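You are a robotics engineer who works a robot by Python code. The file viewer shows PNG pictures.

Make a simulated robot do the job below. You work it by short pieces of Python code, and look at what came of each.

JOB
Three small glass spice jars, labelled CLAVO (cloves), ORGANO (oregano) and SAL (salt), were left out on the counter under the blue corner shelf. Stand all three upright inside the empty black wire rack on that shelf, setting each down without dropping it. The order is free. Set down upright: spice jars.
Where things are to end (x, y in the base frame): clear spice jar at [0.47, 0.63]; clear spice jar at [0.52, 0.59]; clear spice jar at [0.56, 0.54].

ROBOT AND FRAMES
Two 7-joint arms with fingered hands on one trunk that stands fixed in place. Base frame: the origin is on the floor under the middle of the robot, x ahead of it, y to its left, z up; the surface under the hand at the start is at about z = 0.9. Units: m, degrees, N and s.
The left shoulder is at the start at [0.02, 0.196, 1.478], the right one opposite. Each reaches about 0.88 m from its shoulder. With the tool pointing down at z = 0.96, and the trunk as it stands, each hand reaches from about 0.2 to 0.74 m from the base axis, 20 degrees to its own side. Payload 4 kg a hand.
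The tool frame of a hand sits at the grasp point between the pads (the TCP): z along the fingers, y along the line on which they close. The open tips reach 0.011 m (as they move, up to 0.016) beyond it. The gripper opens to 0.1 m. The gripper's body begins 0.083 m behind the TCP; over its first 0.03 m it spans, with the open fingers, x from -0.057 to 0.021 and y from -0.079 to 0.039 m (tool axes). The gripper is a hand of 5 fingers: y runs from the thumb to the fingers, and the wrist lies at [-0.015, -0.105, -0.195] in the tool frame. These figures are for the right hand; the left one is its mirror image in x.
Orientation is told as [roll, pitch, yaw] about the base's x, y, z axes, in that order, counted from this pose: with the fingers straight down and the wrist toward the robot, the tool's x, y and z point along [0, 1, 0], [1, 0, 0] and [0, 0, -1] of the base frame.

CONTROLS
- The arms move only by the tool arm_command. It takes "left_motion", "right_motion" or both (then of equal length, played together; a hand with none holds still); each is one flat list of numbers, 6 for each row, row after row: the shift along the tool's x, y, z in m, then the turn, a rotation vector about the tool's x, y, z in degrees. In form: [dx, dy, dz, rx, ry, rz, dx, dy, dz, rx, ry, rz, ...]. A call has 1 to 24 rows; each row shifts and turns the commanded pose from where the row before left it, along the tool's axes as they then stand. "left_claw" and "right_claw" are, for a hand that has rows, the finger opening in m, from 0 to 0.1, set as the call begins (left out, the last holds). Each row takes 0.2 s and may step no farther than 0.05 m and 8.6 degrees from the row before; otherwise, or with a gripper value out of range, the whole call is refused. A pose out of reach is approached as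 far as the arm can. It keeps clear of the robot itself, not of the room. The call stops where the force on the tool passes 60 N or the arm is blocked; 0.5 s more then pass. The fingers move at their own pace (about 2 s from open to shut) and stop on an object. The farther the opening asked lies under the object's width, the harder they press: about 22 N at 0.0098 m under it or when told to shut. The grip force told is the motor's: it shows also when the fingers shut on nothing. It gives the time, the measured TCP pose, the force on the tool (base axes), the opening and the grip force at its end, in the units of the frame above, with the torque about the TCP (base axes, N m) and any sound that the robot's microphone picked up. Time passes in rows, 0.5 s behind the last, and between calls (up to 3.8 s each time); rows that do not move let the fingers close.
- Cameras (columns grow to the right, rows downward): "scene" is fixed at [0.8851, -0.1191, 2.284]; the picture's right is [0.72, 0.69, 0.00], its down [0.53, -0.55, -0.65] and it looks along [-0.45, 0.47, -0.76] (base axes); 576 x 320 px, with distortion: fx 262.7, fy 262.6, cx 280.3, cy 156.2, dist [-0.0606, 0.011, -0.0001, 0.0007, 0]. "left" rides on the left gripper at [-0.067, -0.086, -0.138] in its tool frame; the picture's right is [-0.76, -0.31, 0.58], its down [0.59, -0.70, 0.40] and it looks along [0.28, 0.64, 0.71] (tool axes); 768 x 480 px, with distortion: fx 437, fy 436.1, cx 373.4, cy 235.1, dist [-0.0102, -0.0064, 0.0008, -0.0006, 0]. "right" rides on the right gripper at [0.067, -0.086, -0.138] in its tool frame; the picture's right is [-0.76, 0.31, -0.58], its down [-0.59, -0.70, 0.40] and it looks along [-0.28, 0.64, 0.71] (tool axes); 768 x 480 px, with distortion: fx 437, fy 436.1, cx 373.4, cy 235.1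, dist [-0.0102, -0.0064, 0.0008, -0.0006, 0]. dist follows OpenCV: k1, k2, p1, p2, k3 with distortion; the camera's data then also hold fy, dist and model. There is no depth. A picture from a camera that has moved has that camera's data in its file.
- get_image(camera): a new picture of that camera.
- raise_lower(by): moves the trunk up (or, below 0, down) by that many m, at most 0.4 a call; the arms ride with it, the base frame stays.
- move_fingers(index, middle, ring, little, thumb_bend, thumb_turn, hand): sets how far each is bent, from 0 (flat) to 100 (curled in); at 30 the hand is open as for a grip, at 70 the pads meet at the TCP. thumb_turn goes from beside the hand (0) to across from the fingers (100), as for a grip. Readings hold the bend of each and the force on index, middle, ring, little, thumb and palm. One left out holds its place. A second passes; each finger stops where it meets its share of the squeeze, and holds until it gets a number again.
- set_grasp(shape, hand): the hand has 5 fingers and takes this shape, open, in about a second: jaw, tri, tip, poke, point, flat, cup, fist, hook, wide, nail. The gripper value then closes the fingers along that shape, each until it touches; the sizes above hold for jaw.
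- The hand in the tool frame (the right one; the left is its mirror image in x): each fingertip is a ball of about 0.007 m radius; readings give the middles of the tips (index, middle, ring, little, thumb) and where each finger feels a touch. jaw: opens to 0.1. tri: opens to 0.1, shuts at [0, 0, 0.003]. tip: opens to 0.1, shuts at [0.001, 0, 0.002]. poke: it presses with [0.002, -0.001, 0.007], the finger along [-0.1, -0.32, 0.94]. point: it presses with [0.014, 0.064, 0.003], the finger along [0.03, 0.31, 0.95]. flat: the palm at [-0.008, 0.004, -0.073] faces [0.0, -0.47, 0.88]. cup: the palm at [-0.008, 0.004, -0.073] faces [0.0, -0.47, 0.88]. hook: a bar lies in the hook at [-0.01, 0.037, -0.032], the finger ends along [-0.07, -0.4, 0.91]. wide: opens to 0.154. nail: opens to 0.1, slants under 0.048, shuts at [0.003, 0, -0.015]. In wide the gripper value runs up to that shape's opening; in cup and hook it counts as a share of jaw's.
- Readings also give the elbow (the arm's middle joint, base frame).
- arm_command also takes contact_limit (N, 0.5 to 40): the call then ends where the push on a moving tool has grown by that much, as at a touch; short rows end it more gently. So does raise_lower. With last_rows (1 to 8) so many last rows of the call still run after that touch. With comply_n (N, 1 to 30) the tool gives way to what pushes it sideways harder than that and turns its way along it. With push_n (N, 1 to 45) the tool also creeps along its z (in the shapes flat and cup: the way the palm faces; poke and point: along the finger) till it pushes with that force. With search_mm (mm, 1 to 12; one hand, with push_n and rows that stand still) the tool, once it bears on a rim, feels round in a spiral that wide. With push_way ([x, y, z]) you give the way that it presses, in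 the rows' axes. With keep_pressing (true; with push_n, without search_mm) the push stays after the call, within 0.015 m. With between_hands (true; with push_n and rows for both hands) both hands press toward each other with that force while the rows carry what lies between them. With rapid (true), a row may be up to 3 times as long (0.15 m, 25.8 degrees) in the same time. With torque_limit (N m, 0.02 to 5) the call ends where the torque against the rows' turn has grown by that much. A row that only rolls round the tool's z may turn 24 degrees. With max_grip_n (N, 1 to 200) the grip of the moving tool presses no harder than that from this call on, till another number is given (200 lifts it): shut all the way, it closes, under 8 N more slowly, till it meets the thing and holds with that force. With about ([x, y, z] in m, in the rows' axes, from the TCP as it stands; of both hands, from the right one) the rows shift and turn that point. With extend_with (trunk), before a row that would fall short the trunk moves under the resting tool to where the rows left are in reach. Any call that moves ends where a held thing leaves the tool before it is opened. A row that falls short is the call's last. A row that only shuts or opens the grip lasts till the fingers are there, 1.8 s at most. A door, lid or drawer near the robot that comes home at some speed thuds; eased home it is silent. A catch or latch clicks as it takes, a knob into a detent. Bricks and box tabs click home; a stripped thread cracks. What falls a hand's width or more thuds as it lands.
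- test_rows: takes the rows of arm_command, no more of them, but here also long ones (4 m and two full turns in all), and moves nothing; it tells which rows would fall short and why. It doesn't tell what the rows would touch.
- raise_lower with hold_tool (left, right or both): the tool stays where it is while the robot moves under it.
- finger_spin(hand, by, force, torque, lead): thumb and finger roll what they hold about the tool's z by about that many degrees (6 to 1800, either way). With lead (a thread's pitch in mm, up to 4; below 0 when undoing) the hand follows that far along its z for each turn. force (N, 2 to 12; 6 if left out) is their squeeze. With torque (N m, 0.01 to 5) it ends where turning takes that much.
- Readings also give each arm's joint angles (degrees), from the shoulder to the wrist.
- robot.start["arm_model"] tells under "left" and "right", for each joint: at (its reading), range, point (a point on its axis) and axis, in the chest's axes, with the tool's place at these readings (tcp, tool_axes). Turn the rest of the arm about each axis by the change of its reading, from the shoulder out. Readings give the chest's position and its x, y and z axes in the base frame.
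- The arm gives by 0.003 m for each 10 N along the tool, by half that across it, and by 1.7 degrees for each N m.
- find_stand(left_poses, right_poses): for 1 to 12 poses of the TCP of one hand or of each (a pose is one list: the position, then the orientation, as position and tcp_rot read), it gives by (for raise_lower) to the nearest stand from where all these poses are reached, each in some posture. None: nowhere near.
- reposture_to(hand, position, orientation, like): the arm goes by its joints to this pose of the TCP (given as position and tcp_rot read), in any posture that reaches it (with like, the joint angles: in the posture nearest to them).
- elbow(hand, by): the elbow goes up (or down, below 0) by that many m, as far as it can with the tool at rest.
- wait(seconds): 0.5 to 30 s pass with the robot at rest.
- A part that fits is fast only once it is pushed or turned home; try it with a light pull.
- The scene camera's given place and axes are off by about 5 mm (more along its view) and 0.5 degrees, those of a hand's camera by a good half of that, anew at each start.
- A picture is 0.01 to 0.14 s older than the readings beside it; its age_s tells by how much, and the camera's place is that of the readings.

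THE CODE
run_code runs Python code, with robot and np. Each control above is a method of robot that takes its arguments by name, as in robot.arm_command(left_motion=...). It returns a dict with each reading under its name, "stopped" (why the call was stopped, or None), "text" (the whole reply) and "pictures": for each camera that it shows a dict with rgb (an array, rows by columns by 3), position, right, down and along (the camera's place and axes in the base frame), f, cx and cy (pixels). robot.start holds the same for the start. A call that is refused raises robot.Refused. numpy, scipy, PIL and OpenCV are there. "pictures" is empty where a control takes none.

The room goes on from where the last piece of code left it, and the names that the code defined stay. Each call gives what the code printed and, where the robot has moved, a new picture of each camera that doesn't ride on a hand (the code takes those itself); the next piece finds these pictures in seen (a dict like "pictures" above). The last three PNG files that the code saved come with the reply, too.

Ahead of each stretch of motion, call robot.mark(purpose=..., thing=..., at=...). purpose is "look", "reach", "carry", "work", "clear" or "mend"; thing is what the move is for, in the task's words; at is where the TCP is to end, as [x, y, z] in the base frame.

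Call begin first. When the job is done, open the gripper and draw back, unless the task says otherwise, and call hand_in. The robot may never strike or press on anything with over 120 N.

Request:
begin()

```text
The code runs in /workdir/runs/start0.
t: 0.0
left_position: [0.2898, 0.3457, 1.8548]
left_tcp_rot: [-0.1, 0.0, 0.1]
left_wrist_force: [0.2, -0.8, 0.3]
left_torque: [-0.03, 0.03, 0.0]
left_width: 0.0998
left_finger_force: 0.0
left_shape: jaw
left_bend: [30.0, 30.0, 30.0, 30.0, 30.0, 98.0]
left_finger forces: [0.0, 0.0, 0.1, 0.0, 0.0, 0.0]
left_fingertips: [[-0.0056, 0.0549, -0.0003], [0.0115, 0.0575, 0.0038], [0.0276, 0.0578, 0.0003], [0.0428, 0.0526, -0.0207], [0.0002, -0.0574, 0.0028]]
left_joint angles: [2.7, 145.3, 44.5, 53.2, 128.7, -110.3, 7.4]
left_elbow: [0.0297, 0.3724, 1.7751]
right_position: [0.4467, 0.0588, 1.7538]
right_tcp_rot: [0.1, 0.0, 0.1]
right_wrist_force: [-0.4, 0.2, -0.1]
right_torque: [0.01, 0.0, 0.04]
right_width: 0.1001
right_finger_force: 0.0
right_shape: jaw
right_bend: [30.0, 30.0, 30.0, 30.0, 30.0, 98.0]
right_finger forces: [0.0, 0.1, 0.0, 0.1, 0.0, 0.0]
right_fingertips: [[0.0056, 0.0551, -0.0004], [-0.0115, 0.0563, 0.0042], [-0.028, 0.0569, -0.0003], [-0.0425, 0.053, -0.0215], [0.0005, -0.0576, 0.0029]]
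right_joint angles: [144.6, 2.7, -87.5, 52.8, -77.8, 103.1, -128.1]
right_elbow: [0.2171, -0.1826, 1.7549]
trunk travel left (down, up): [-0.675, 0.072]
chest position: [0.0009, 0.0004, 1.4769]
chest axes: [[1.0, 0.0006, -0.0015], [-0.0006, 1.0, -0.0001], [0.0015, 0.0001, 1.0]]
at 0 s; pictures: scene
```

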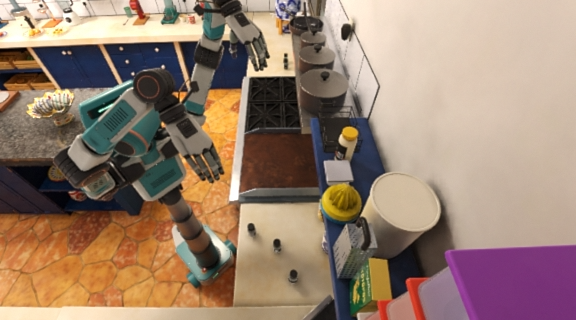

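```python
from PIL import Image
import cv2, json
print(robot.start.keys())
pics={}
for c in ['scene','left','right']:
    r=robot.get_image(camera=c)
    p=r['pictures'][c]; pics[c]=p
    print(c,{k:v for k,v in p.items() if k!='rgb'})
Image.fromarray(pics['scene']['rgb']).resize((1728,960),Image.LANCZOS).save('s.png')
Image.fromarray(pics['left']['rgb']).save('l.png')
Image.fromarray(pics['right']['rgb']).save('r.png')
print(json.dumps(robot.start['arm_model'],default=lambda o:np.array(o).tolist()))
```

```text
dict_keys(['stopped', 'text', 't', 'left_position', 'left_tcp_rot', 'left_wrist_force', 'left_torque', 'left_width', 'left_finger_force', 'left_shape', 'left_bend', 'left_finger forces', 'left_fingertips', 'left_joint angles', 'left_elbow', 'right_position', 'right_tcp_rot', 'right_wrist_force', 'right_torque', 'right_width', 'right_finger_force', 'right_shape', 'right_bend', 'right_finger forces', 'right_fingertips', 'right_joint angles', 'right_elbow', 'trunk travel left (down, up)', 'chest position', 'chest axes', 'pictures', 'arm_model'])
scene {'position': array([ 0.8851, -0.1191,  2.284 ]), 'right': array([0.7232, 0.6906, 0.    ]), 'down': array([ 0.5275, -0.5524, -0.6454]), 'along': array([-0.4457,  0.4668, -0.7638]), 'f': 262.7, 'cx': 280.3, 'cy': 156.2, 'fy': 262.6, 'dist': array([-0.0606,  0.011 , -0.0001,  0.0007,  0.    ]), 'model': 'radial', 'age_s': 0.024}
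left {'position': array([0.2039, 0.281 , 1.9921]), 'right': array([-0.3067, -0.7572, -0.5768]), 'down': array([-0.7036,  0.5884, -0.3983]), 'along': array([ 0.6409,  0.2837, -0.7132]), 'f': 437.0, 'cx': 373.4, 'cy': 235.1, 'fy': 436.1, 'dist': array([-0.0102, -0.0064,  0.0008, -0.0006,  0.    ]), 'model': 'radial', 'age_s': 0.043}
right {'position': array([0.3593, 0.1243, 1.8939]), 'right': array([ 0.3068, -0.757 ,  0.577 ]), 'down': array([-0.7035, -0.5886, -0.3983]), 'along': array([ 0.6411, -0.2837, -0.7132]), 'f': 437.0, 'cx': 373.4, 'cy': 235.1, 'fy': 436.1, 'dist': array([-0.0102, -0.0064,  0.0008, -0.0006,  0.    ]), 'model': 'radial', 'age_s': 0.016}
{"left": {"at": [2.67, 145.26, 44.47, 53.2, 128.75, -110.28, 7.4], "range": [[-66.0, 170.0], [-23.0, 147.0], [-147.0, 147.0], [2.0, 144.0], [-164.0, 164.0], [-115.0, 115.0], [-172.0, 172.0]], "point": [[0.0195, 0.125, 0.0003], [0.0195, 0.196, 0.0003], [0.0155, 0.2547, 0.0848], [0.0274, 0.374, 0.2952], [0.0678, 0.3863, 0.3922], [0.1826, 0.3605, 0.5727], [0.2157, 0.3605, 0.5289]], "axis": [[0.0, -1.0, -0.0001], [0.9989, 0.0, 0.047], [0.0386, -0.5697, -0.8209], [0.7188, 0.5865, -0.3733], [-0.5327, 0.1196, -0.8378], [-0.1015, -0.9918, -0.0771], [-0.6035, -0.0002, 0.7973]], "slides": [false, false, false, false, false, false, false], "tcp": [0.2882, 0.3455, 0.378], "tool_axes": [[-0.0012, 1.0, -0.0007], [1.0, 0.0012, 0.0022], [0.0022, -0.0006, -1.0]]}, "right": {"at": [144.59, 2.68, -87.49, 52.81, -77.79, 103.07, -128.09], "range": [[-66.0, 170.0], [-23.0, 147.0], [-147.0, 147.0], [2.0, 144.0], [-164.0, 164.0], [-115.0, 115.0], [-172.0, 172.0]], "point": [[0.0195, -0.1254, 0.0003], [0.0195, -0.1964, 0.0003], [0.0791, -0.2012, 0.0841], [0.2178, -0.1821, 0.2817], [0.2667, -0.1238, 0.3553], [0.3405, 0.0413, 0.4722], [0.3737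, 0.0413, 0.4283]], "axis": [[0.0, -1.0, -0.0001], [0.8153, 0.0001, -0.5791], [0.5785, -0.0468, 0.8144], [-0.8157, -0.0439, 0.5769], [0.3427, 0.7667, 0.5428], [-0.6281, 0.6167, -0.4745], [0.603, 0.0003, -0.7977]], "slides": [false, false, false, false, false, false, false], "tcp": [0.446, 0.0564, 0.2774], "tool_axes": [[-0.0003, 1.0, 0.0001], [1.0, 0.0003, 0.0015], [0.0015, 0.0001, -1.0]]}}
at 0 s; pictures: s.png, l.png, r.png
```

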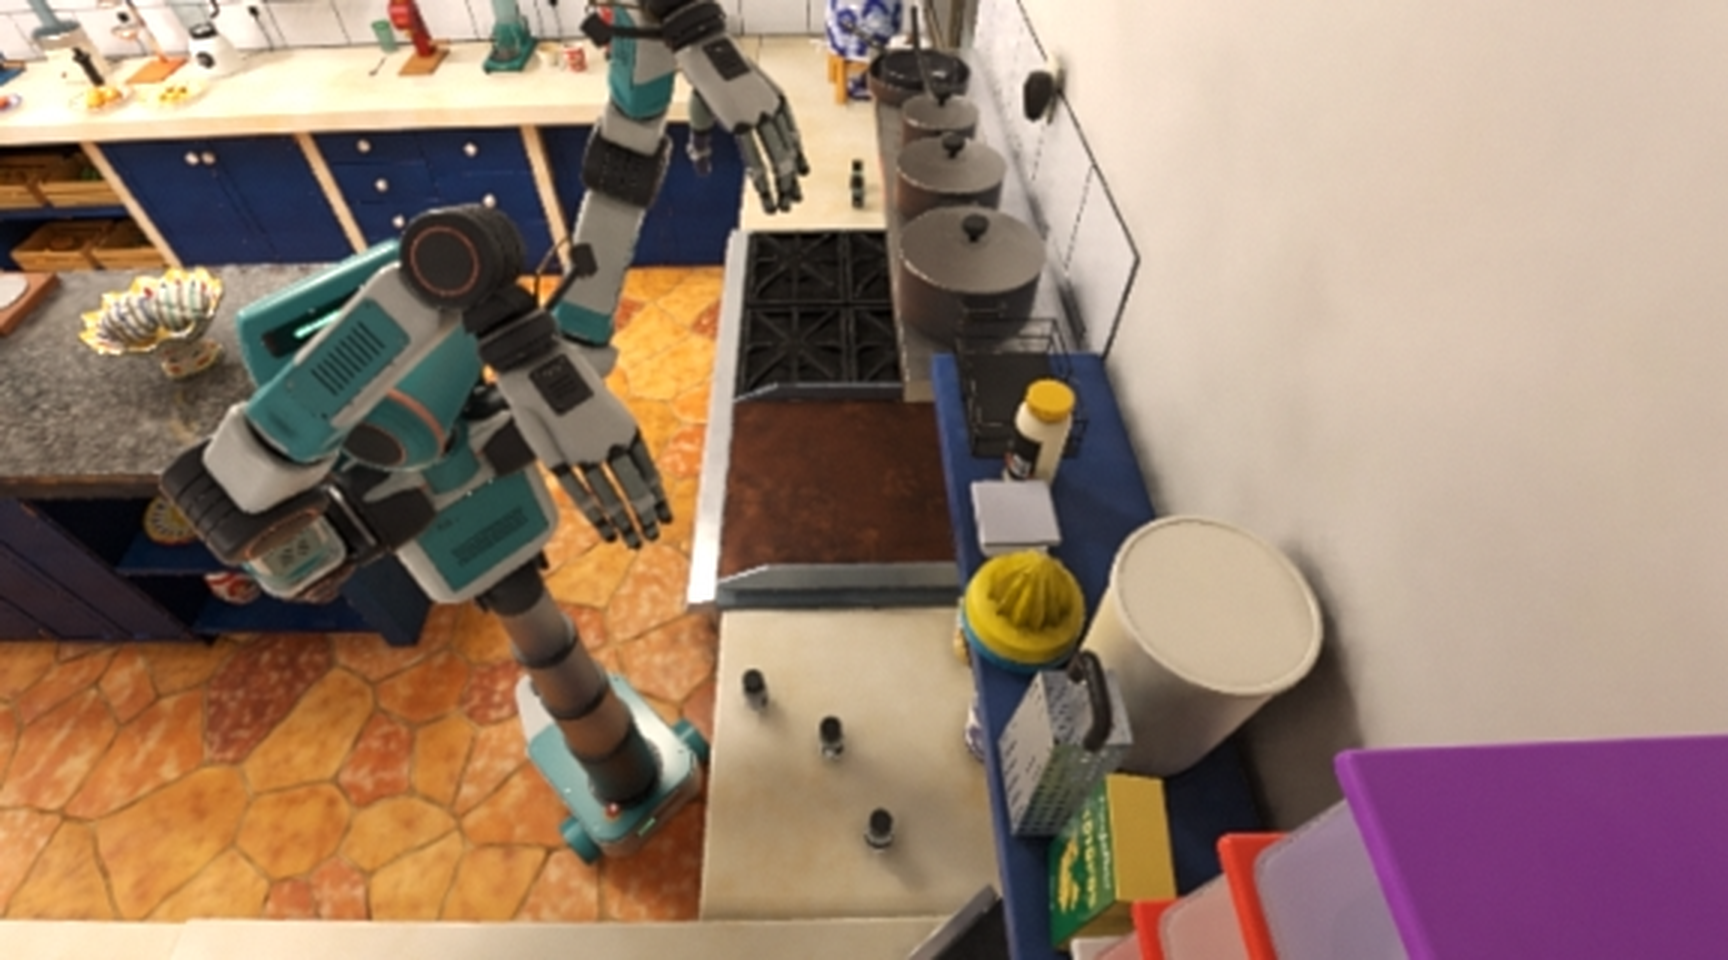

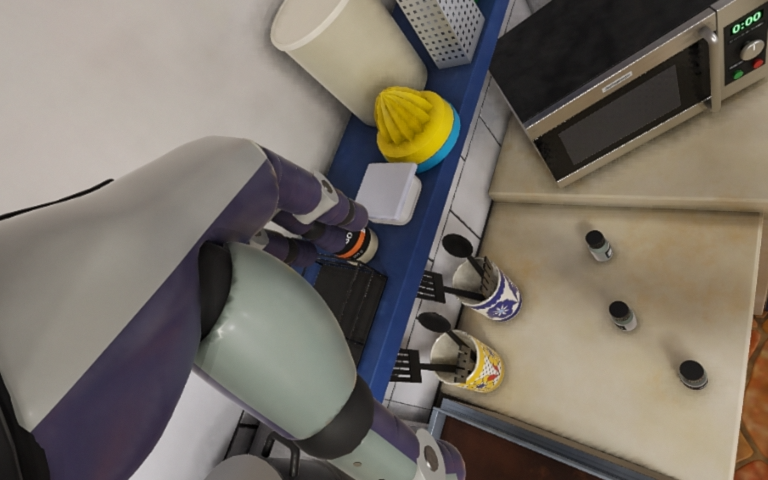

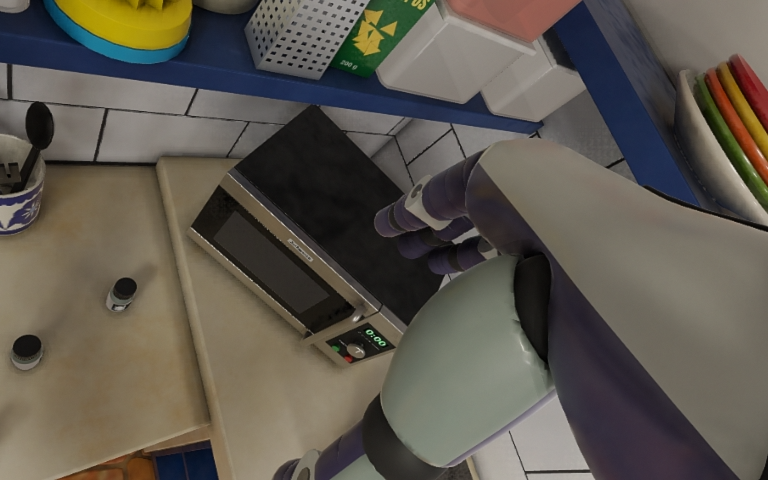

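```python
def K(p): return np.array([[p['f'],0,p['cx']],[0,p.get('fy',p['f']),p['cy']],[0,0,1.]])
def Rc(p): return np.array([p['right'],p['down'],p['along']],float)
def ray(p,u,v):
    n=cv2.undistortPoints(np.array([[[u,v]]],float),K(p),np.array(p['dist'],float))[0,0]
    d=Rc(p).T@np.array([n[0],n[1],1.]); return np.array(p['position'],float),d/np.linalg.norm(d)
def onz(p,u,v,z):
    o,d=ray(p,u,v); return o+d*(z-o[2])/d[2]
def proj(p,X):
    X=np.atleast_2d(np.array(X,float)); Xc=(X-p['position'])@Rc(p).T
    uv,_=cv2.projectPoints(Xc,np.zeros(3),np.zeros(3),K(p),np.array(p['dist'],float)); return uv[:,0,:]
def tri(obs):
    A=np.zeros((3,3));b=np.zeros(3);rs=[]
    for p,u,v in obs:
        o,d=ray(p,u,v);M=np.eye(3)-np.outer(d,d);A+=M;b+=M@o;rs.append((o,M))
    X=np.linalg.solve(A,b); return X,[round(float(np.linalg.norm(M@(X-o))),4) for o,M in rs]
def crop(p,x0,y0,x1,y1,s,name,gamma=1.0,step=10,pts=None):
    im=p['rgb'][y0:y1,x0:x1].astype(float)/255
    im=(im**gamma*255).astype(np.uint8)
    im=cv2.resize(im,None,fx=s,fy=s,interpolation=cv2.INTER_CUBIC)
    for x in range((x0//step+1)*step,x1,step):
        X=int((x-x0+.5)*s); cv2.line(im,(X,0),(X,8),(255,0,0),1); cv2.putText(im,str(x),(X-12,20),0,0.38,(255,0,0),1)
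    for y in range((y0//step+1)*step,y1,step):
        Y=int((y-y0+.5)*s); cv2.line(im,(0,Y),(8,Y),(255,0,0),1); cv2.putText(im,str(y),(10,Y+4),0,0.38,(255,0,0),1)
    if pts is not None:
        for u,v in proj(p,pts):
            cv2.circle(im,(int((u-x0+.5)*s),int((v-y0+.5)*s)),2,(0,255,0),-1)
    Image.fromarray(im).save(name); return im
P0=pics
crop(P0['left'],570,215,730,405,5,'a.png')
crop(P0['scene'],235,210,315,295,10,'b.png')
crop(P0['right'],0,260,160,385,6,'c.png')
```

```text
at 0 s; pictures: a.png, b.png, c.png
```

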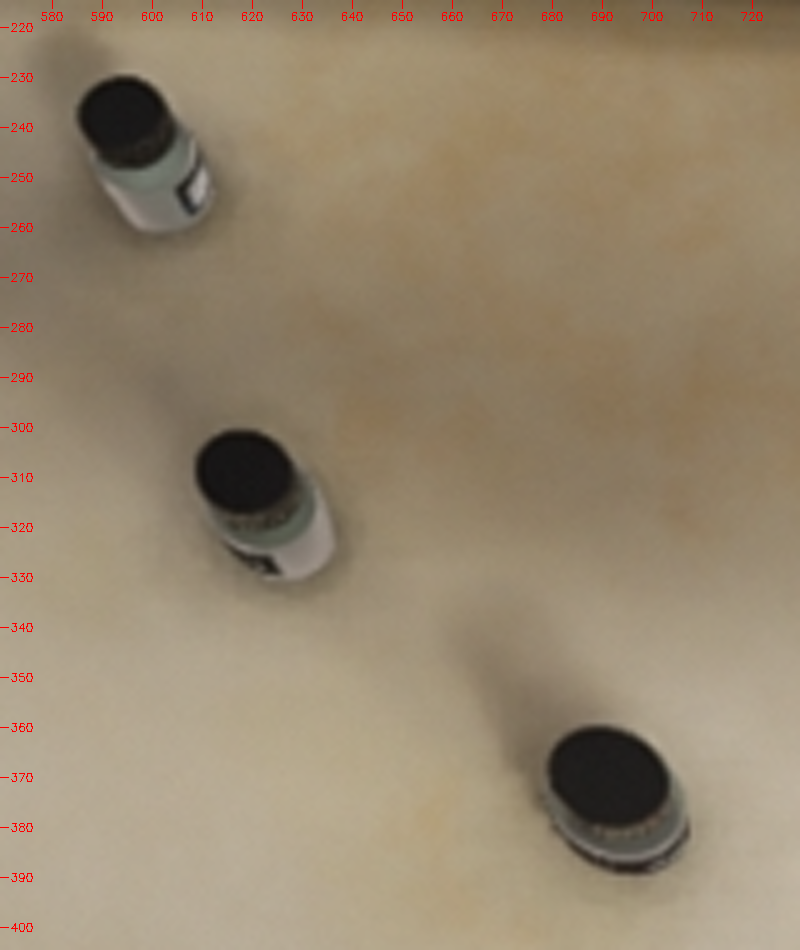

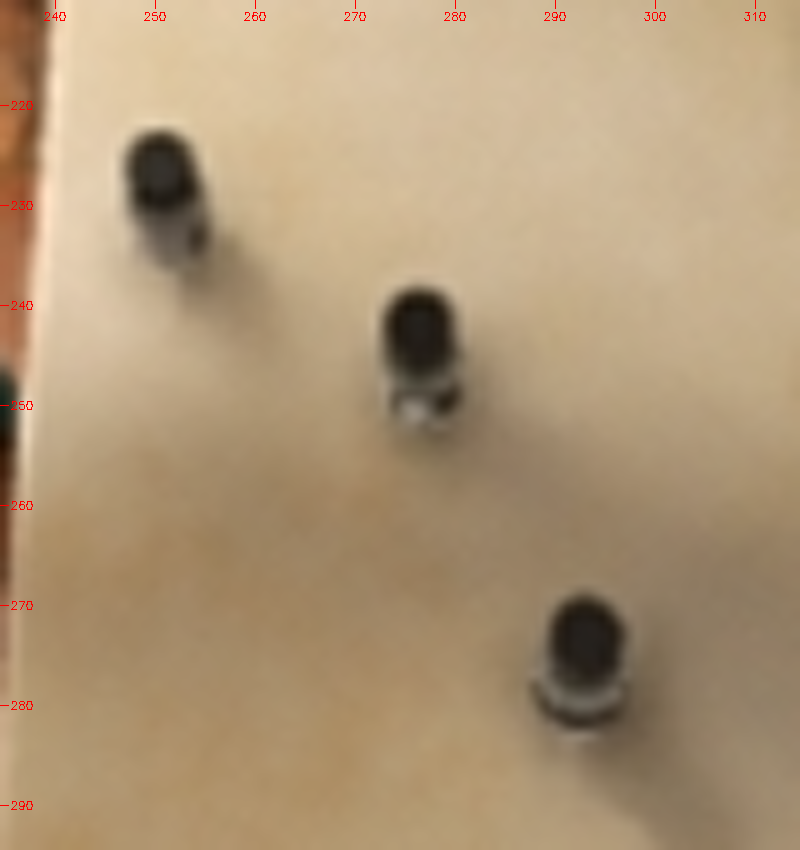

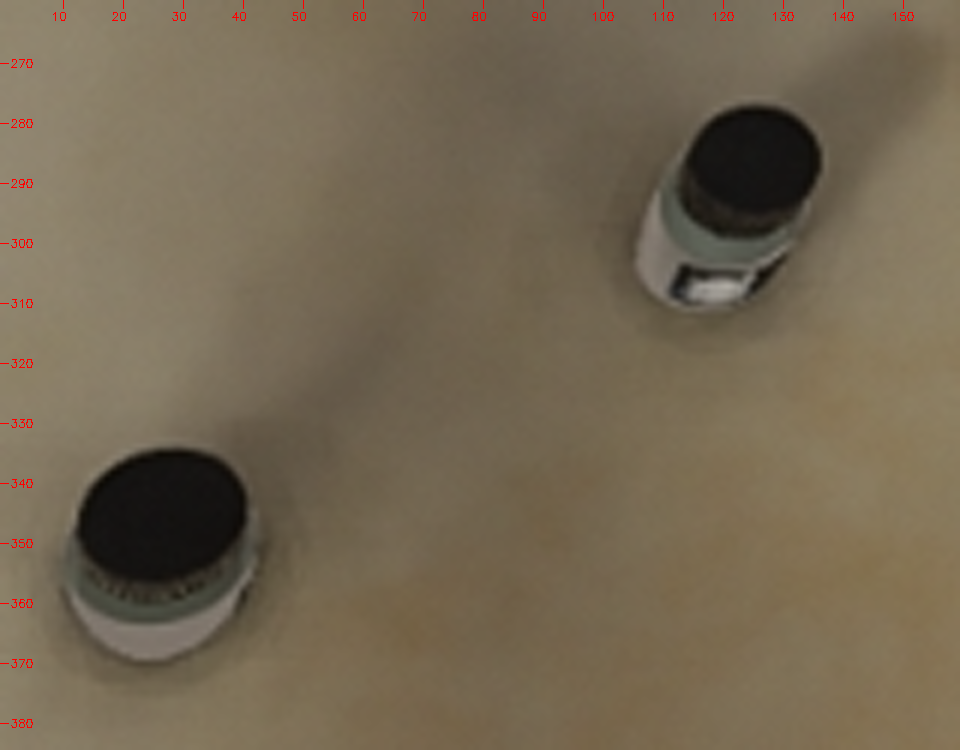

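```python
crop(P0['left'],290,200,430,410,5,'a.png',gamma=0.55)
crop(P0['scene'],300,90,390,190,10,'b.png',gamma=0.6)
```

```text
at 0 s; pictures: a.png, b.png
```

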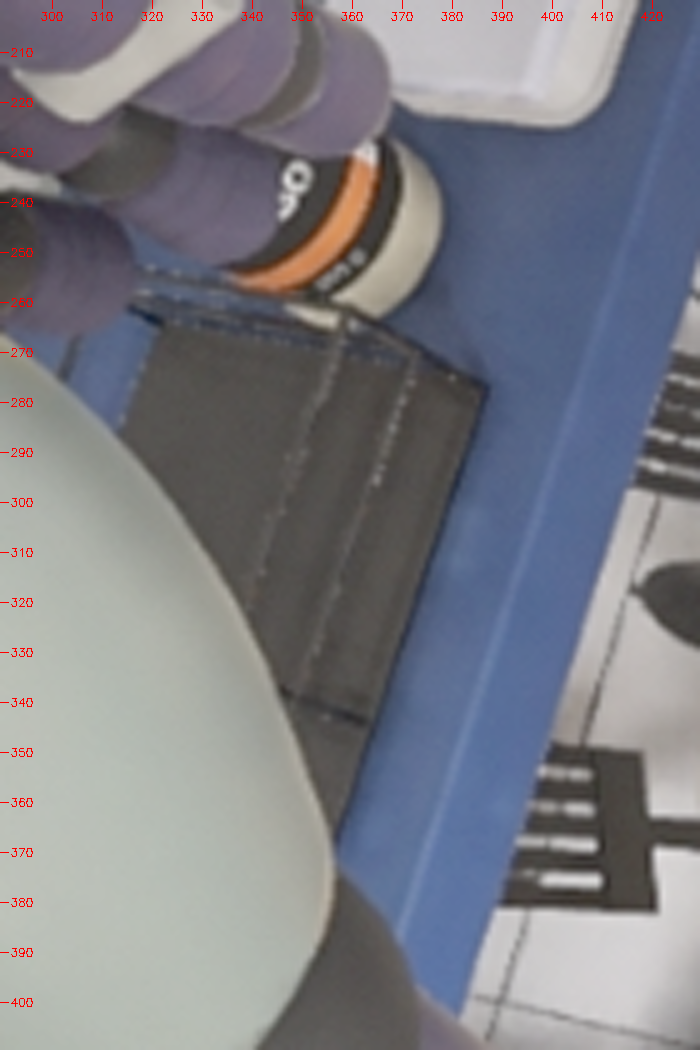

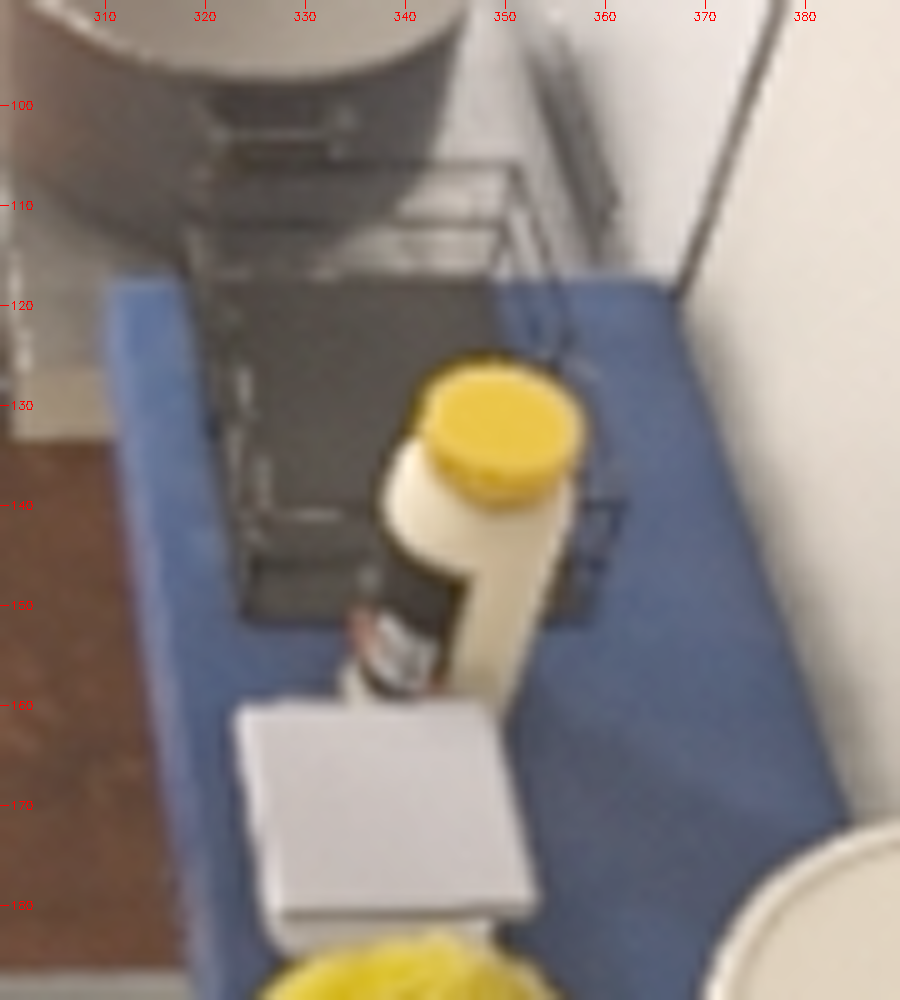

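```python
S,L,Rr=P0['scene'],P0['left'],P0['right']
print('A top',tri([(S,250.5,226.3),(L,691.2,369.5)]))
print('B top',tri([(S,276.4,241.7),(L,618.3,308.5),(Rr,26.5,345)]), tri([(S,276.4,241.7),(L,618.3,308.5)]),tri([(L,618.3,308.5),(Rr,26.5,345)]))
print('C top',tri([(S,293.1,272.8),(L,594,237.3),(Rr,125.3,285.8)]),tri([(S,293.1,272.8),(L,594,237.3)]),tri([(L,594,237.3),(Rr,125.3,285.8)]))
print('rack near front base',tri([(S,323.7,152),(L,387,277)]))
print('rack near back base',tri([(S,359,152),(L,322,264)]))
print('rack near front top',tri([(S,325.5,141),(L,358.5,261)]))
print('rack mid front base',tri([(S,320.7,133),(L,363,344)]))
for z in [1.35,1.38,1.4,1.42]:
    print(z,[np.round(onz(S,u,v,z),3).tolist() for u,v in [(323.7,152),(359,152),(349,117.5),(318.5,117.5),(310,117.5),(367.5,118.5)]])
```

```text
A top (array([0.35765986, 0.20951891, 1.00421546]), [0.0013, 0.0013])
B top (array([0.51290773, 0.24285589, 1.00675714]), [0.0014, 0.0024, 0.0033]) (array([0.51441679, 0.24169681, 1.0085279 ]), [0.0007, 0.0007]) (array([0.50731664, 0.24236652, 1.02895383]), [0.0012, 0.0012])
C top (array([0.67461268, 0.18723577, 1.00607758]), [0.0006, 0.0016, 0.0021]) (array([0.6752603 , 0.18637376, 1.00743915]), [0.0004, 0.0004]) (array([0.66694494, 0.18747471, 1.02392387]), [0.0002, 0.0002])
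rack near front base (array([0.54761286, 0.47474298, 1.52389112]), [0.001, 0.001])
rack near back base (array([0.64596717, 0.57054741, 1.52202508]), [0.0013, 0.0013])
rack near front top (array([0.54764368, 0.47471995, 1.58702988]), [0.0008, 0.0008])
rack mid front base (array([0.47848009, 0.54274691, 1.52948498]), [0.0018, 0.0018])
1.35 [[0.47, 0.612, 1.35], [0.592, 0.728, 1.35], [0.419, 0.901, 1.35], [0.301, 0.788, 1.35], [0.268, 0.756, 1.35], [0.495, 0.964, 1.35]]
1.38 [[0.484, 0.589, 1.38], [0.601, 0.701, 1.38], [0.434, 0.869, 1.38], [0.32, 0.759, 1.38], [0.288, 0.728, 1.38], [0.507, 0.929, 1.38]]
1.4 [[0.493, 0.573, 1.4], [0.608, 0.683, 1.4], [0.444, 0.847, 1.4], [0.332, 0.739, 1.4], [0.301, 0.709, 1.4], [0.516, 0.906, 1.4]]
1.42 [[0.502, 0.557, 1.42], [0.614, 0.665, 1.42], [0.454, 0.825, 1.42], [0.345, 0.72, 1.42], [0.314, 0.691, 1.42], [0.524, 0.883, 1.42]]
at 0 s; pictures: none, as the robot has not moved
```

```python
for z in [1.52,1.525]:
    print(z,[np.round(onz(S,u,v,z),3).tolist() for u,v in [(323.7,152),(359,152),(349,117.5),(318.5,117.5),(310,117.5),(367.5,118.5),(384,172)]])
print('top',[np.round(onz(S,u,v,1.587),3).tolist() for u,v in [(325.5,141),(362,140),(351,106),(320,106)]])
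print('bottle top?',[np.round(onz(S,349.7,131.5,z),3).tolist() for z in (1.65,1.68,1.7,1.72)])
print('bottle base L',onz(L,378,241,1.523),onz(L,366,262,1.523),onz(L,369,228,1.523))
# counter
print('counter corner', tri([(S,233.3,306.5),(L,760,213)]), tri([(S,233.3,306.5),(Rr,210,427)]))
# jar cap diam
for p,pts in [(L,[(679.3,368),(703.3,371),(690,359.8),(692,379.5)]),(Rr,[(12.5,347),(40.7,343),(28,334.2),(25,356)]),(Rr,[(114,287),(136.3,285),(126,277),(124,294.5)])]:
    X=[onz(p,u,v,1.006) for u,v in pts]; print(np.linalg.norm(X[0]-X[1]),np.linalg.norm(X[2]-X[3]),np.mean(X,0))
def cyl(c,r,zs,n=24): return [[c[0]+r*np.cos(a),c[1]+r*np.sin(a),z] for z in zs for a in np.linspace(0,2*np.pi,n,endpoint=False)]
cC=onz(Rr,125.3,285.8,1.006); cB=onz(Rr,26.5,345,1.006)
crop(Rr,0,260,160,385,6,'c.png',pts=cyl(cC,.02,[1.006])+cyl(cC,.023,[0.90])+cyl(cB,.02,[1.006])+cyl(cB,.023,[0.90]))
cC=onz(L,594,237.3,1.006); cB=onz(L,618.3,308.5,1.006)
crop(L,570,215,730,405,5,'a.png',pts=cyl(cC,.02,[1.006])+cyl(cC,.023,[0.90])+cyl(cB,.02,[1.006])+cyl(cB,.023,[0.90]))
```

```text
1.52 [[0.546, 0.479, 1.52], [0.645, 0.574, 1.52], [0.503, 0.716, 1.52], [0.407, 0.623, 1.52], [0.38, 0.597, 1.52], [0.566, 0.767, 1.52], [0.766, 0.555, 1.52]]
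1.525 [[0.548, 0.475, 1.525], [0.647, 0.57, 1.525], [0.506, 0.71, 1.525], [0.41, 0.618, 1.525], [0.384, 0.592, 1.525], [0.568, 0.761, 1.525], [0.766, 0.55, 1.525]]
top [[0.548, 0.474, 1.587], [0.642, 0.571, 1.587], [0.502, 0.709, 1.587], [0.409, 0.619, 1.587]]
bottle top? [[0.611, 0.514, 1.65], [0.624, 0.484, 1.68], [0.633, 0.464, 1.7], [0.641, 0.444, 1.72]]
bottle base L [0.61052712 0.46464309 1.523     ] [0.59225925 0.49545145 1.523     ] [0.64257203 0.46956428 1.523     ]
counter corner (array([ 0.56188829, -0.09848   ,  0.91524242]), [0.0, 0.0]) (array([ 0.55573432, -0.10338116,  0.90233709]), [0.0059, 0.0059])
0.03580497847907907 0.03479179346634253 [0.35810382 0.21099648 1.006     ]
0.03626366263798013 0.0349157641626015 [0.51037692 0.24451444 1.006     ]
0.03717226321968483 0.03448524073721063 [0.67289525 0.18880134 1.006     ]
at 0 s; pictures: c.png, a.png
```

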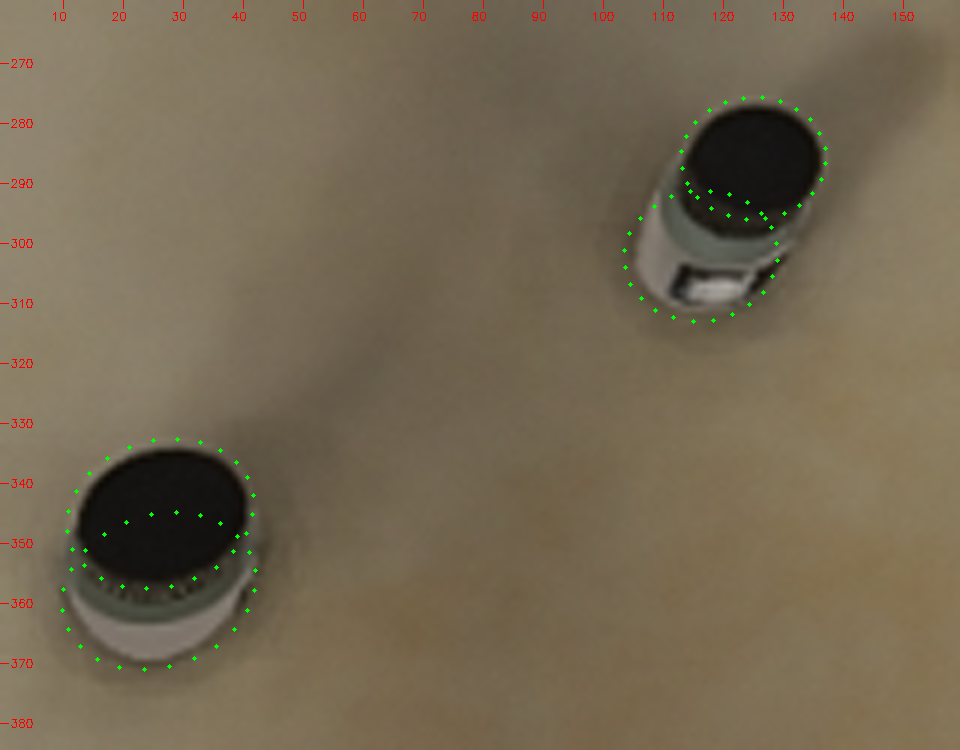

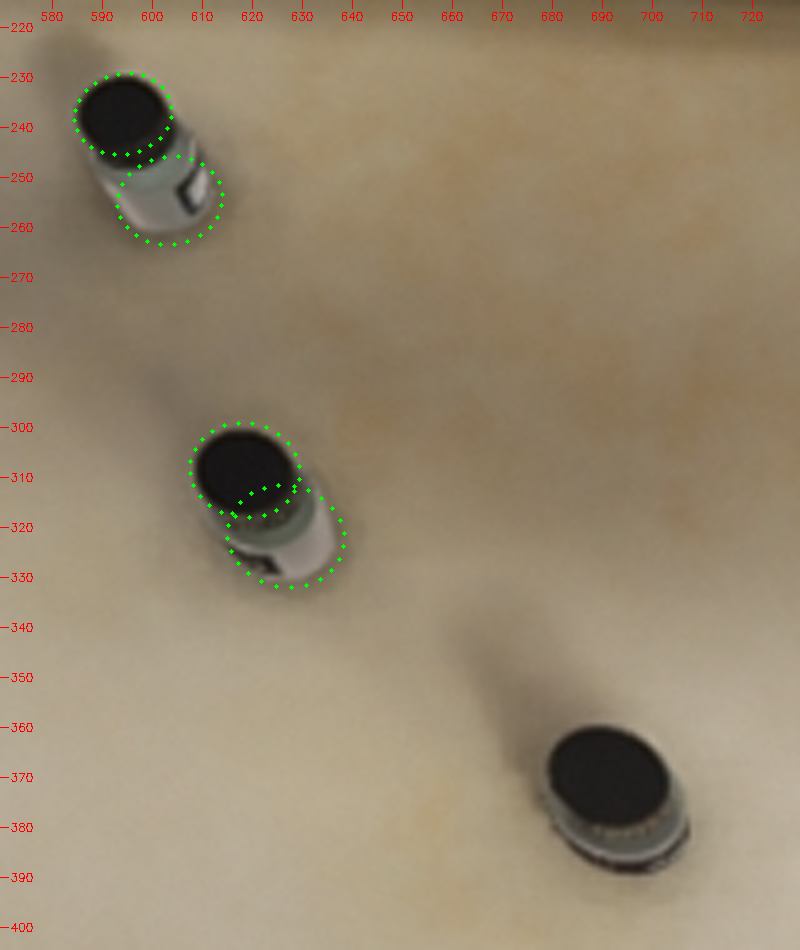

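```python
from scipy.spatial.transform import Rotation as Rot, Slerp
from scipy.interpolate import CubicSpline
R0=np.array([[0,1,0],[1,0,0],[0,0,-1.]]).T
def Rtool(rpy): return Rot.from_euler('xyz',rpy,degrees=True).as_matrix()@R0
def rows_from(p0,Ra,poses):
    out=[];p=np.array(p0,float);R=Ra
    for q,Rq in poses:
        out+=list(R.T@(np.array(q)-p))+list(Rot.from_matrix(R.T@Rq).as_rotvec(degrees=True)); p=np.array(q,float);R=Rq
    return [float(x) for x in out]
nW=np.array([0.713,0.701,0]);nW/=np.linalg.norm(nW);uW=np.array([-nW[1],nW[0],0]);cW=np.array([0.527,0.594,0])
def W(n,u,z): return cW+n*nW+u*uW+np.array([0,0,z])
def toW(X): d=np.array(X)-cW; return np.round([d@nW,d@uW,d[2]],4)
st=robot.start
p0=np.array(st['left_position']);Ra=Rtool(st['left_tcp_rot'])
wp=[([0.42,0.29,1.55],Rtool([0,0,5])),([0.56,0.23,1.22],Rtool([0,0,5])),([0.675,0.187,1.06],Rtool([0,0,5])),([0.675,0.187,0.99],Rtool([0,0,5]))]
r=robot.test_rows(left_motion=rows_from(p0,Ra,wp)); print(r)
for u in (-0.064,0,0.064):
    print(robot.find_stand(left_poses=[list(W(-0.012,u,1.69))+[0,0,44.5],list(W(-0.012,u,1.60))+[0,0,44.5]])['text'])
print(robot.find_stand(left_poses=[list(W(-0.012,-.064,1.69))+[0,0,44.5],list(W(-0.012,.064,1.69))+[0,0,44.5],[0.675,0.187,0.99,0,0,5]])['text'])
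print('holders',toW(tri([(L,474,283),(Rr,5,170)])[0]), toW(onz(L,457,246,1.2)),toW(onz(L,500,305,0.91)),toW(onz(L,483,372,0.91)))
print('pot knob',toW(tri([(S,324.5,75.5),(L,262,490)])[0]),[toW(onz(S,300,83,z)) for z in(1.5,1.55,1.6)],[toW(onz(S,324,97,z)) for z in(1.5,1.55,1.6)])
```

```text
{'stopped': None, 'text': 'left hand would fall short: row 3, 4 (row 3: joint 1, 2 at its end (1 is at the shoulder); short by 0.137 m and 0.0 degrees; another posture of the arm reaches the last pose; with extend_with the robot looks for a place from which the rows are in reach)\nleft fingertips at the last pose, as now bent (base frame): [[0.73, 0.186, 0.991], [0.731, 0.203, 0.987], [0.731, 0.22, 0.991], [0.724, 0.235, 1.012], [0.617, 0.183, 0.988]]', 'left hand would fall short': 'row 3, 4 (row 3: joint 1, 2 at its end (1 is at the shoulder); short by 0.137 m and 0.0 degrees; another posture of the arm reaches the last pose; with extend_with the robot looks for a place from which the rows are in reach)', 'left fingertips at the last pose, as now bent (base frame)': [[0.73, 0.186, 0.991], [0.731, 0.203, 0.987], [0.731, 0.22, 0.991], [0.724, 0.235, 1.012], [0.617, 0.183, 0.988]], 'pictures': {}}
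by: None
by: None
by: None
by: None
holders [ 0.0534 -0.2334  1.0358] [ 0.035  -0.2688  1.2   ] [ 0.0361 -0.2199  0.91  ] [ 0.0338 -0.0426  0.91  ]
pot knob [-0.0646  0.186   1.6468] [array([-0.1265,  0.3944,  1.5   ]), array([-0.134 ,  0.3208,  1.55  ]), array([-0.1415,  0.2472,  1.6   ])] [array([-0.0174,  0.276 ,  1.5   ]), array([-0.0319,  0.21  ,  1.55  ]), array([-0.0464,  0.1439,  1.6   ])]
at 0 s; pictures: scene
```

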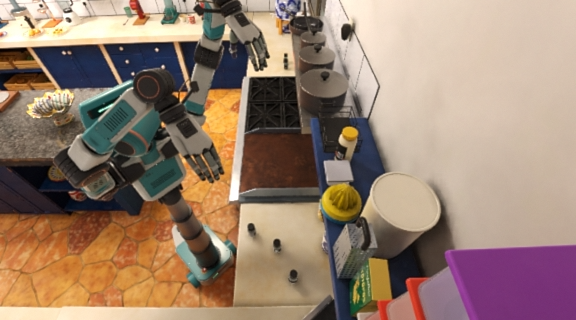

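```python
from scipy.optimize import least_squares
AM=robot.start['arm_model']
def fk(q,side='left',chest=np.array([0.0009,0.0004,1.4769])):
    m=AM[side];R=np.eye(3);t=np.zeros(3);pts=[]
    for i in range(7):
        p=np.array(m['point'][i]);a=np.array(m['axis'][i]);a=a/np.linalg.norm(a)
        pts.append(R@p+t+chest)
        Ri=Rot.from_rotvec(a*np.radians(q[i]-m['at'][i])).as_matrix()
        t=R@(p-Ri@p)+t;R=R@Ri
    return R@np.array(m['tcp'])+t+chest,R@np.array(m['tool_axes']).T,np.array(pts)
def ik(p,R,q0,side='left',dz=0,w=0.0005,margin=2):
    rg=np.array(AM[side]['range'],float);ch=np.array([0.0009,0.0004,1.4769+dz])
    def f(q):
        a,b,_=fk(q,side,ch);return np.r_[(a-p)*10,Rot.from_matrix(b@R.T).as_rotvec(),w*np.radians(q-q0)]
    q0=np.clip(np.array(q0,float),rg[:,0]+margin+.1,rg[:,1]-margin-.1)
    s=least_squares(f,q0,bounds=(rg[:,0]+margin,rg[:,1]-margin),max_nfev=60)
    e=f(s.x);return s.x,np.linalg.norm(e[:3])/10,np.degrees(np.linalg.norm(e[3:6]))
np.set_printoptions(precision=3,suppress=True,linewidth=160)
q=np.array(AM['left']['at']);q2=q.copy()
for e in (2,10,20,30,40,53):
    q2[3]=e;_,_,pt=fk(q2);print(e,np.linalg.norm(pt[5]-pt[1]))
a,b,pt=fk(q);print('wrist in tool',b.T@(pt[5]-a),b.T@(pt[6]-a))
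rng=np.random.default_rng(0);rg=np.array(AM['left']['range'],float)
for name,p,rpy,dz in [('T3 hover',W(-.012,-.064,1.69),[0,0,44.5],.07),('T3',W(-.012,-.064,1.61),[0,0,44.5],.07),('T1 hover',W(-.012,.064,1.69),[0,0,44.5],.07),('C',np.array([.675,.187,.99]),[0,0,5],0)]:
    print(name)
    for k in range(8):
        s,e,ea=ik(p,Rtool(rpy),rng.uniform(rg[:,0],rg[:,1]),dz=dz)
        print('  ',s.round(0),round(e,4),round(ea,1),fk(s)[2][3]+[0,0,dz])
```

```text
2 0.6609400506244671
10 0.6627770043198864
20 0.6605400516902312
30 0.6532840351286809
40 0.6410644497765129
53 0.6179168091357846
wrist in tool [ 0.015 -0.105 -0.195] [ 0.015 -0.072 -0.151]
T3 hover
   [ 129.   30. -145.    4.  -54.   89.  170.] 0.0074 22.2 [0.275 0.351 1.72 ]
   [ 138.    8.  120.   44. -146.  -66.   -2.] 0.0 0.0 [0.256 0.271 1.787]
   [ 125.    5.   86.   44. -108.  -78.  -11.] 0.0 0.0 [0.298 0.256 1.743]
   [ -61.  145.  145.   18. -156.   98.  170.] 0.0117 24.0 [0.263 0.379 1.71 ]
   [ 125.   29.  -36.    4. -162.   92.  170.] 0.0072 21.2 [0.258 0.35  1.745]
   [ -33.  141.   29.   45.  -70.   77. -147.] 0.0 0.0 [0.193 0.399 1.766]
   [ -32.  142.   27.   45.  -68.   77. -148.] 0.0 0.0 [0.193 0.397 1.768]
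   [ 122.   47.  -80.   45. -123.   99. -150.] 0.0 0.0 [0.232 0.429 1.688]
T3
   [ 110.   57.  -73.   63. -124.   98. -141.] 0.0 0.0 [0.215 0.47  1.626]
   [  88.   45.  -24.   63.   21. -110.   23.] 0.0 0.0 [0.272 0.431 1.567]
   [  94.   51.  -41.   63.   36. -106.   31.] 0.0 0.0 [0.248 0.452 1.586]
   [-35. 129.  41.  63.  92. -76.  45.] 0.0 0.0 [0.172 0.452 1.722]
   [  92.   40.  -10.   50. -162.  109.  170.] 0.009 27.3 [0.286 0.412 1.586]
   [149.   5. 145.  76. 162. -32.  33.] 0.004 15.9 [0.217 0.243 1.826]
   [106.   1.  66.  63. 100.  84. 159.] 0.0 0.0 [0.346 0.23  1.654]
   [ 121.   27.  141.    4.   15.   91. -170.] 0.0114 14.3 [0.288 0.369 1.678]
T1 hover
   [161.  20. 145.  63. 162. -49.  13.] 0.0039 8.9 [0.145 0.332 1.838]
   [-25. 124.  43.  51.  91. -85.  26.] 0.0 0.0 [0.13  0.469 1.727]
   [ 135.   39. -145.    4.  -61.   92.  170.] 0.0073 13.4 [0.236 0.398 1.725]
   [114.  18.  53.  51. 108.  94. 154.] 0.0 0.0 [0.303 0.327 1.696]
   [ 133.   35.  145.    4.    2.   93. -170.] 0.0082 13.8 [0.235 0.406 1.716]
   [131.  35.  60.   4. -88. -94.  -3.] 0.0068 8.5 [0.211 0.416 1.732]
   [-45. 119.  86.  51.  65. -97.  23.] 0.0 0.0 [0.159 0.482 1.681]
   [150.  18. 125.  51.  21.  61. 170.] 0.0 0.0 [0.196 0.324 1.815]
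C
   [ 56.  24. -76.  51.  36. -42.  50.] 0.0 0.0 [0.295 0.306 1.301]
   [168. 145. 145. 104. 101.  41. -66.] 0.2385 46.9 [-0.016  0.379  1.187]
   [  79.   17. -145.   44.  -23.    6.  170.] 0.0051 14.1 [0.342 0.282 1.388]
   [  38.    5.   -1.   48. -162.   49.  170.] 0.0034 12.4 [0.257 0.224 1.228]
   [-64. 145.  18.  99.   7. -16. 142.] 0.1891 12.9 [0.291 0.386 1.577]
   [  38.    5.   -1.   48. -162.   49.  170.] 0.0034 12.4 [0.257 0.224 1.228]
   [ 56.  23. -75.  51.  36. -42.  49.] 0.0 0.0 [0.295 0.306 1.3  ]
   [ 168.  139.  145.   95. -102.  -35. -170.] 0.2472 67.1 [-0.011  0.41   1.209]
at 0 s; pictures: none, as the robot has not moved
```

```python
for z in (1.60,1.64,1.67,1.69):
  for pit in (0,-10,-20):
    print(z,pit,[robot.find_stand(left_poses=[[float(x) for x in W(-0.012,u,z)]+[0,pit,44.5]])['text'] for u in (-.064,.064)])
print(robot.find_stand(left_poses=[[0.675,0.187,0.99,0,0,5]])['text'])
for z in (1.60,1.69):
  for u in (-.064,.064):
    print(z,u,robot.test_rows(left_motion=rows_from(p0,Ra,[(W(-.012,u,z),Rtool([0,0,44.5]))]))['text'].split('\n')[0])
```

```text
1.6 0 ['by: 0.0', 'by: 0.0']
1.6 -10 ['by: 0.0', 'by: 0.0']
1.6 -20 ['by: 0.0', 'by: 0.0']
1.64 0 ['by: None', 'by: None']
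1.64 -10 ['by: 0.0', 'by: 0.0']
1.64 -20 ['by: 0.0', 'by: 0.0']
1.67 0 ['by: None', 'by: None']
1.67 -10 ['by: 0.0', 'by: 0.0']
1.67 -20 ['by: 0.0', 'by: 0.0']
1.69 0 ['by: None', 'by: None']
1.69 -10 ['by: None', 'by: 0.0']
1.69 -20 ['by: 0.0', 'by: 0.0']
by: -0.3
1.6 -0.064 every row is in reach
1.6 0.064 every row is in reach
1.69 -0.064 left hand would fall short: row 1 (row 1: joint 2 at its end (1 is at the shoulder); short by 0.03 m and 4.0 degrees; the last pose is in reach with the trunk moved by 0.05 m; with extend_with the robot looks for a place from which the rows are in reach)
1.69 0.064 every row is in reach
at 0 s; pictures: scene
```

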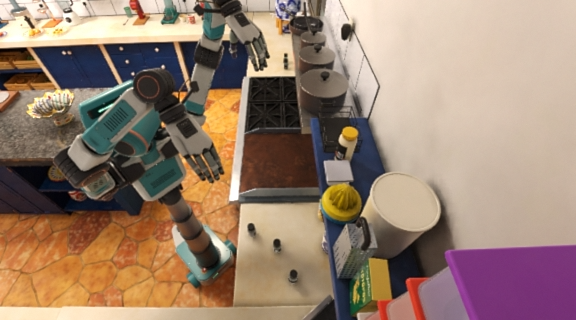

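```python
def T(wp,p=None,R=None):
    r=robot.test_rows(left_motion=rows_from(p0 if p is None else p,Ra if R is None else R,[(np.array(a,float),Rtool(b if hasattr(b,'__len__') else [0,0,b])) for a,b in wp]))
    return r['text'].split('\n')[0]
for x,y in [(0.34,0.34),(0.38,0.34),(0.40,0.37),(0.36,0.40),(0.42,0.31),(0.38,0.28)]:
    wp=[([x,y,1.55],0),([x,y,1.3],0),([x+.05,y-.03,1.17],0),([.675,.187,1.07],0),([.675,.187,.99],0),([.55,.25,1.2],15),(W(-.24,-.12,1.55),40),(W(-.15,-.064,1.68),44.5),(W(-.012,-.064,1.61),44.5)]
    print(x,y,T(wp))
```

```text
0.34 0.34 every row is in reach
0.38 0.34 every row is in reach
0.4 0.37 every row is in reach
0.36 0.4 every row is in reach
0.42 0.31 left hand would fall short: row 4, 5, 6 (row 4: joint 1, 2 at its end (1 is at the shoulder); short by 0.134 m and 0.0 degrees; another posture of the arm reaches the last pose; with extend_with the robot looks for a place from which the rows are in reach)
0.38 0.28 left hand would fall short: row 4, 5, 6 (row 4: joint 1, 2 at its end (1 is at the shoulder); short by 0.143 m and 0.0 degrees; another posture of the arm reaches the last pose; with extend_with the robot looks for a place from which the rows are in reach)
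at 0 s; pictures: scene
```

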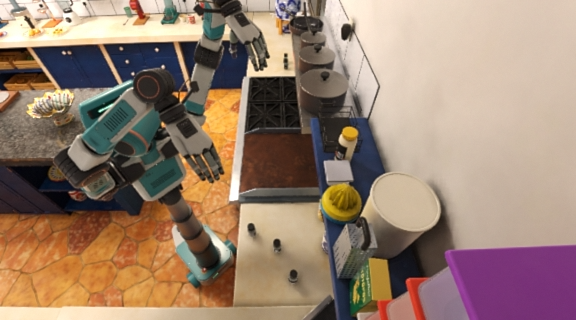

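```python
from scipy.interpolate import PchipInterpolator
def path(p,yaw0,wps,vmax=0.046,ramp=0.014,nmax=24,v_end=None):
    """smooth spline through waypoints [(xyz,yaw)], eased at both ends; returns list of (pos,yaw)"""
    P=np.array([p]+[w[0] for w in wps],float);Y=np.array([yaw0]+[w[1] for w in wps],float)
    s=np.r_[0,np.cumsum(np.linalg.norm(np.diff(P,axis=0),axis=1))]
    sp=PchipInterpolator(s,P);sy=PchipInterpolator(s,Y)
    t=np.linspace(0,s[-1],2000);D=sp(t);arc=np.r_[0,np.cumsum(np.linalg.norm(np.diff(D,axis=0),axis=1))]
    for n in range(1,200):
        v=np.minimum(vmax,np.minimum(ramp*np.arange(1,n+1),(v_end or ramp)*np.arange(n,0,-1)))
        if v.sum()>=arc[-1]:break
    a=np.cumsum(v)/v.sum()*arc[-1];tt=np.interp(a,arc,t)
    return [(sp(x),float(sy(x))) for x in tt]
JC=np.array([0.6745,0.187,1.006]);JB=np.array([0.513,0.2425,1.006]);JA=np.array([0.358,0.21,1.006])
w1=[([.345,.365,1.55],0),([.385,.355,1.30],0),([.50,.27,1.15],2),([.6745,.187,1.07],5)]
pa=path(p0,0.1,w1,vmax=0.049,ramp=0.018);print(len(pa))
print(T(pa[:24]))
pre=[(pa[i][0],pa[i][1]) for i in (3,7,10,12,14,16,19,len(pa)-1)]
for zh in (1.68,1.69,1.70,1.71):
    wp=pre+[([.6745,.187,.99],5),([.66,.187,1.08],5),([.56,.24,1.25],20),(W(-.24,-.15,1.55),38),(W(-.18,-.08,zh),44.5),(W(-.05,-.064,zh),44.5),(W(-.012,-.064,zh-.015),44.5),(W(-.012,-.064,1.60),44.5)]
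    print(zh,T(wp))
```

```text
22
every row is in reach
1.68 every row is in reach
1.69 left hand would fall short: row 15 (row 15: the arm is stretched; short by 0.004 m and 0.0 degrees; another posture of the arm reaches the last pose; with extend_with the robot looks for a place from which the rows are in reach)
1.7 left hand would fall short: row 15 (row 15: the arm is stretched; short by 0.016 m and 0.0 degrees; another posture of the arm reaches the last pose; with extend_with the robot looks for a place from which the rows are in reach)
1.71 left hand would fall short: row 15 (row 15: the arm is stretched; short by 0.028 m and 0.0 degrees; another posture of the arm reaches the last pose; with extend_with the robot looks for a place from which the rows are in reach)
at 0 s; pictures: scene
```

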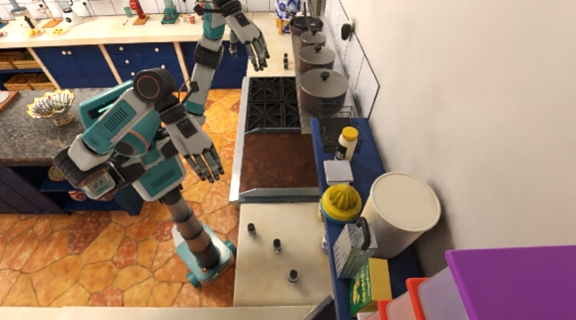

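```python
cmd={'p':p0.copy(),'R':Ra.copy(),'yaw':0.1}
last={}
def show(r):
    for k in ('stopped','t','left_position','left_tcp_rot','left_wrist_force','left_torque','left_width','left_finger_force','left_finger forces','left_fingertips','left_joint angles','left_elbow','chest position'):
        print(k,r.get(k))
    extra=[k for k in r if k not in robot.start and k!='pictures']
    for k in extra: print('*',k,r[k])
def go(poses,quiet=False,**kw):
    global last
    ps=[(np.array(a,float),Rtool([0,0,b])) for a,b in poses]
    r=robot.arm_command(left_motion=rows_from(cmd['p'],cmd['R'],ps),**kw)
    last=r
    if r['stopped'] is None: cmd['p'],cmd['R'],cmd['yaw']=ps[-1][0].copy(),ps[-1][1],poses[-1][1]
    else: cmd['p'],cmd['R'],cmd['yaw']=np.array(r['left_position']),Rtool(r['left_tcp_rot']),r['left_tcp_rot'][2]
    if not quiet: show(r)
    return r
def pic(c,name=None):
    p=robot.get_image(camera=c)['pictures'][c]
    if name: Image.fromarray(p['rgb']).save(name)
    return p
robot.mark(purpose='reach',thing='spice jar (farthest on the counter)',at=[0.6745,0.187,1.0])
r=go(pa,left_claw=0.07)
L1=pic('left','l.png');R1=pic('right','r.png')
```

```text
stopped None
t 5.5
left_position [0.6748, 0.1877, 1.071]
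left_tcp_rot [-0.1, 0.1, 4.6]
left_wrist_force [0.0, 0.2, 0.3]
left_torque [-0.01, -0.05, -0.04]
left_width 0.0684
left_finger_force 0.2
left_finger forces [0.0, 0.0, 0.0, 0.0, 0.0, 0.1]
left_fingertips [[-0.0055, 0.042, 0.0033], [0.0101, 0.0421, 0.0035], [0.0271, 0.0433, 0.0013], [0.0435, 0.0425, -0.016], [0.0002, -0.0435, 0.0028]]
left_joint angles [42.7, 17.4, -31.4, 65.4, 17.3, -63.7, 26.8]
left_elbow [0.2645, 0.2855, 1.2501]
chest position [0.0009, 0.0004, 1.4767]
* left joints allow a turn about the tool's z of [60.0, -70.0]
at 6 s; pictures: scene, l.png, r.png
```

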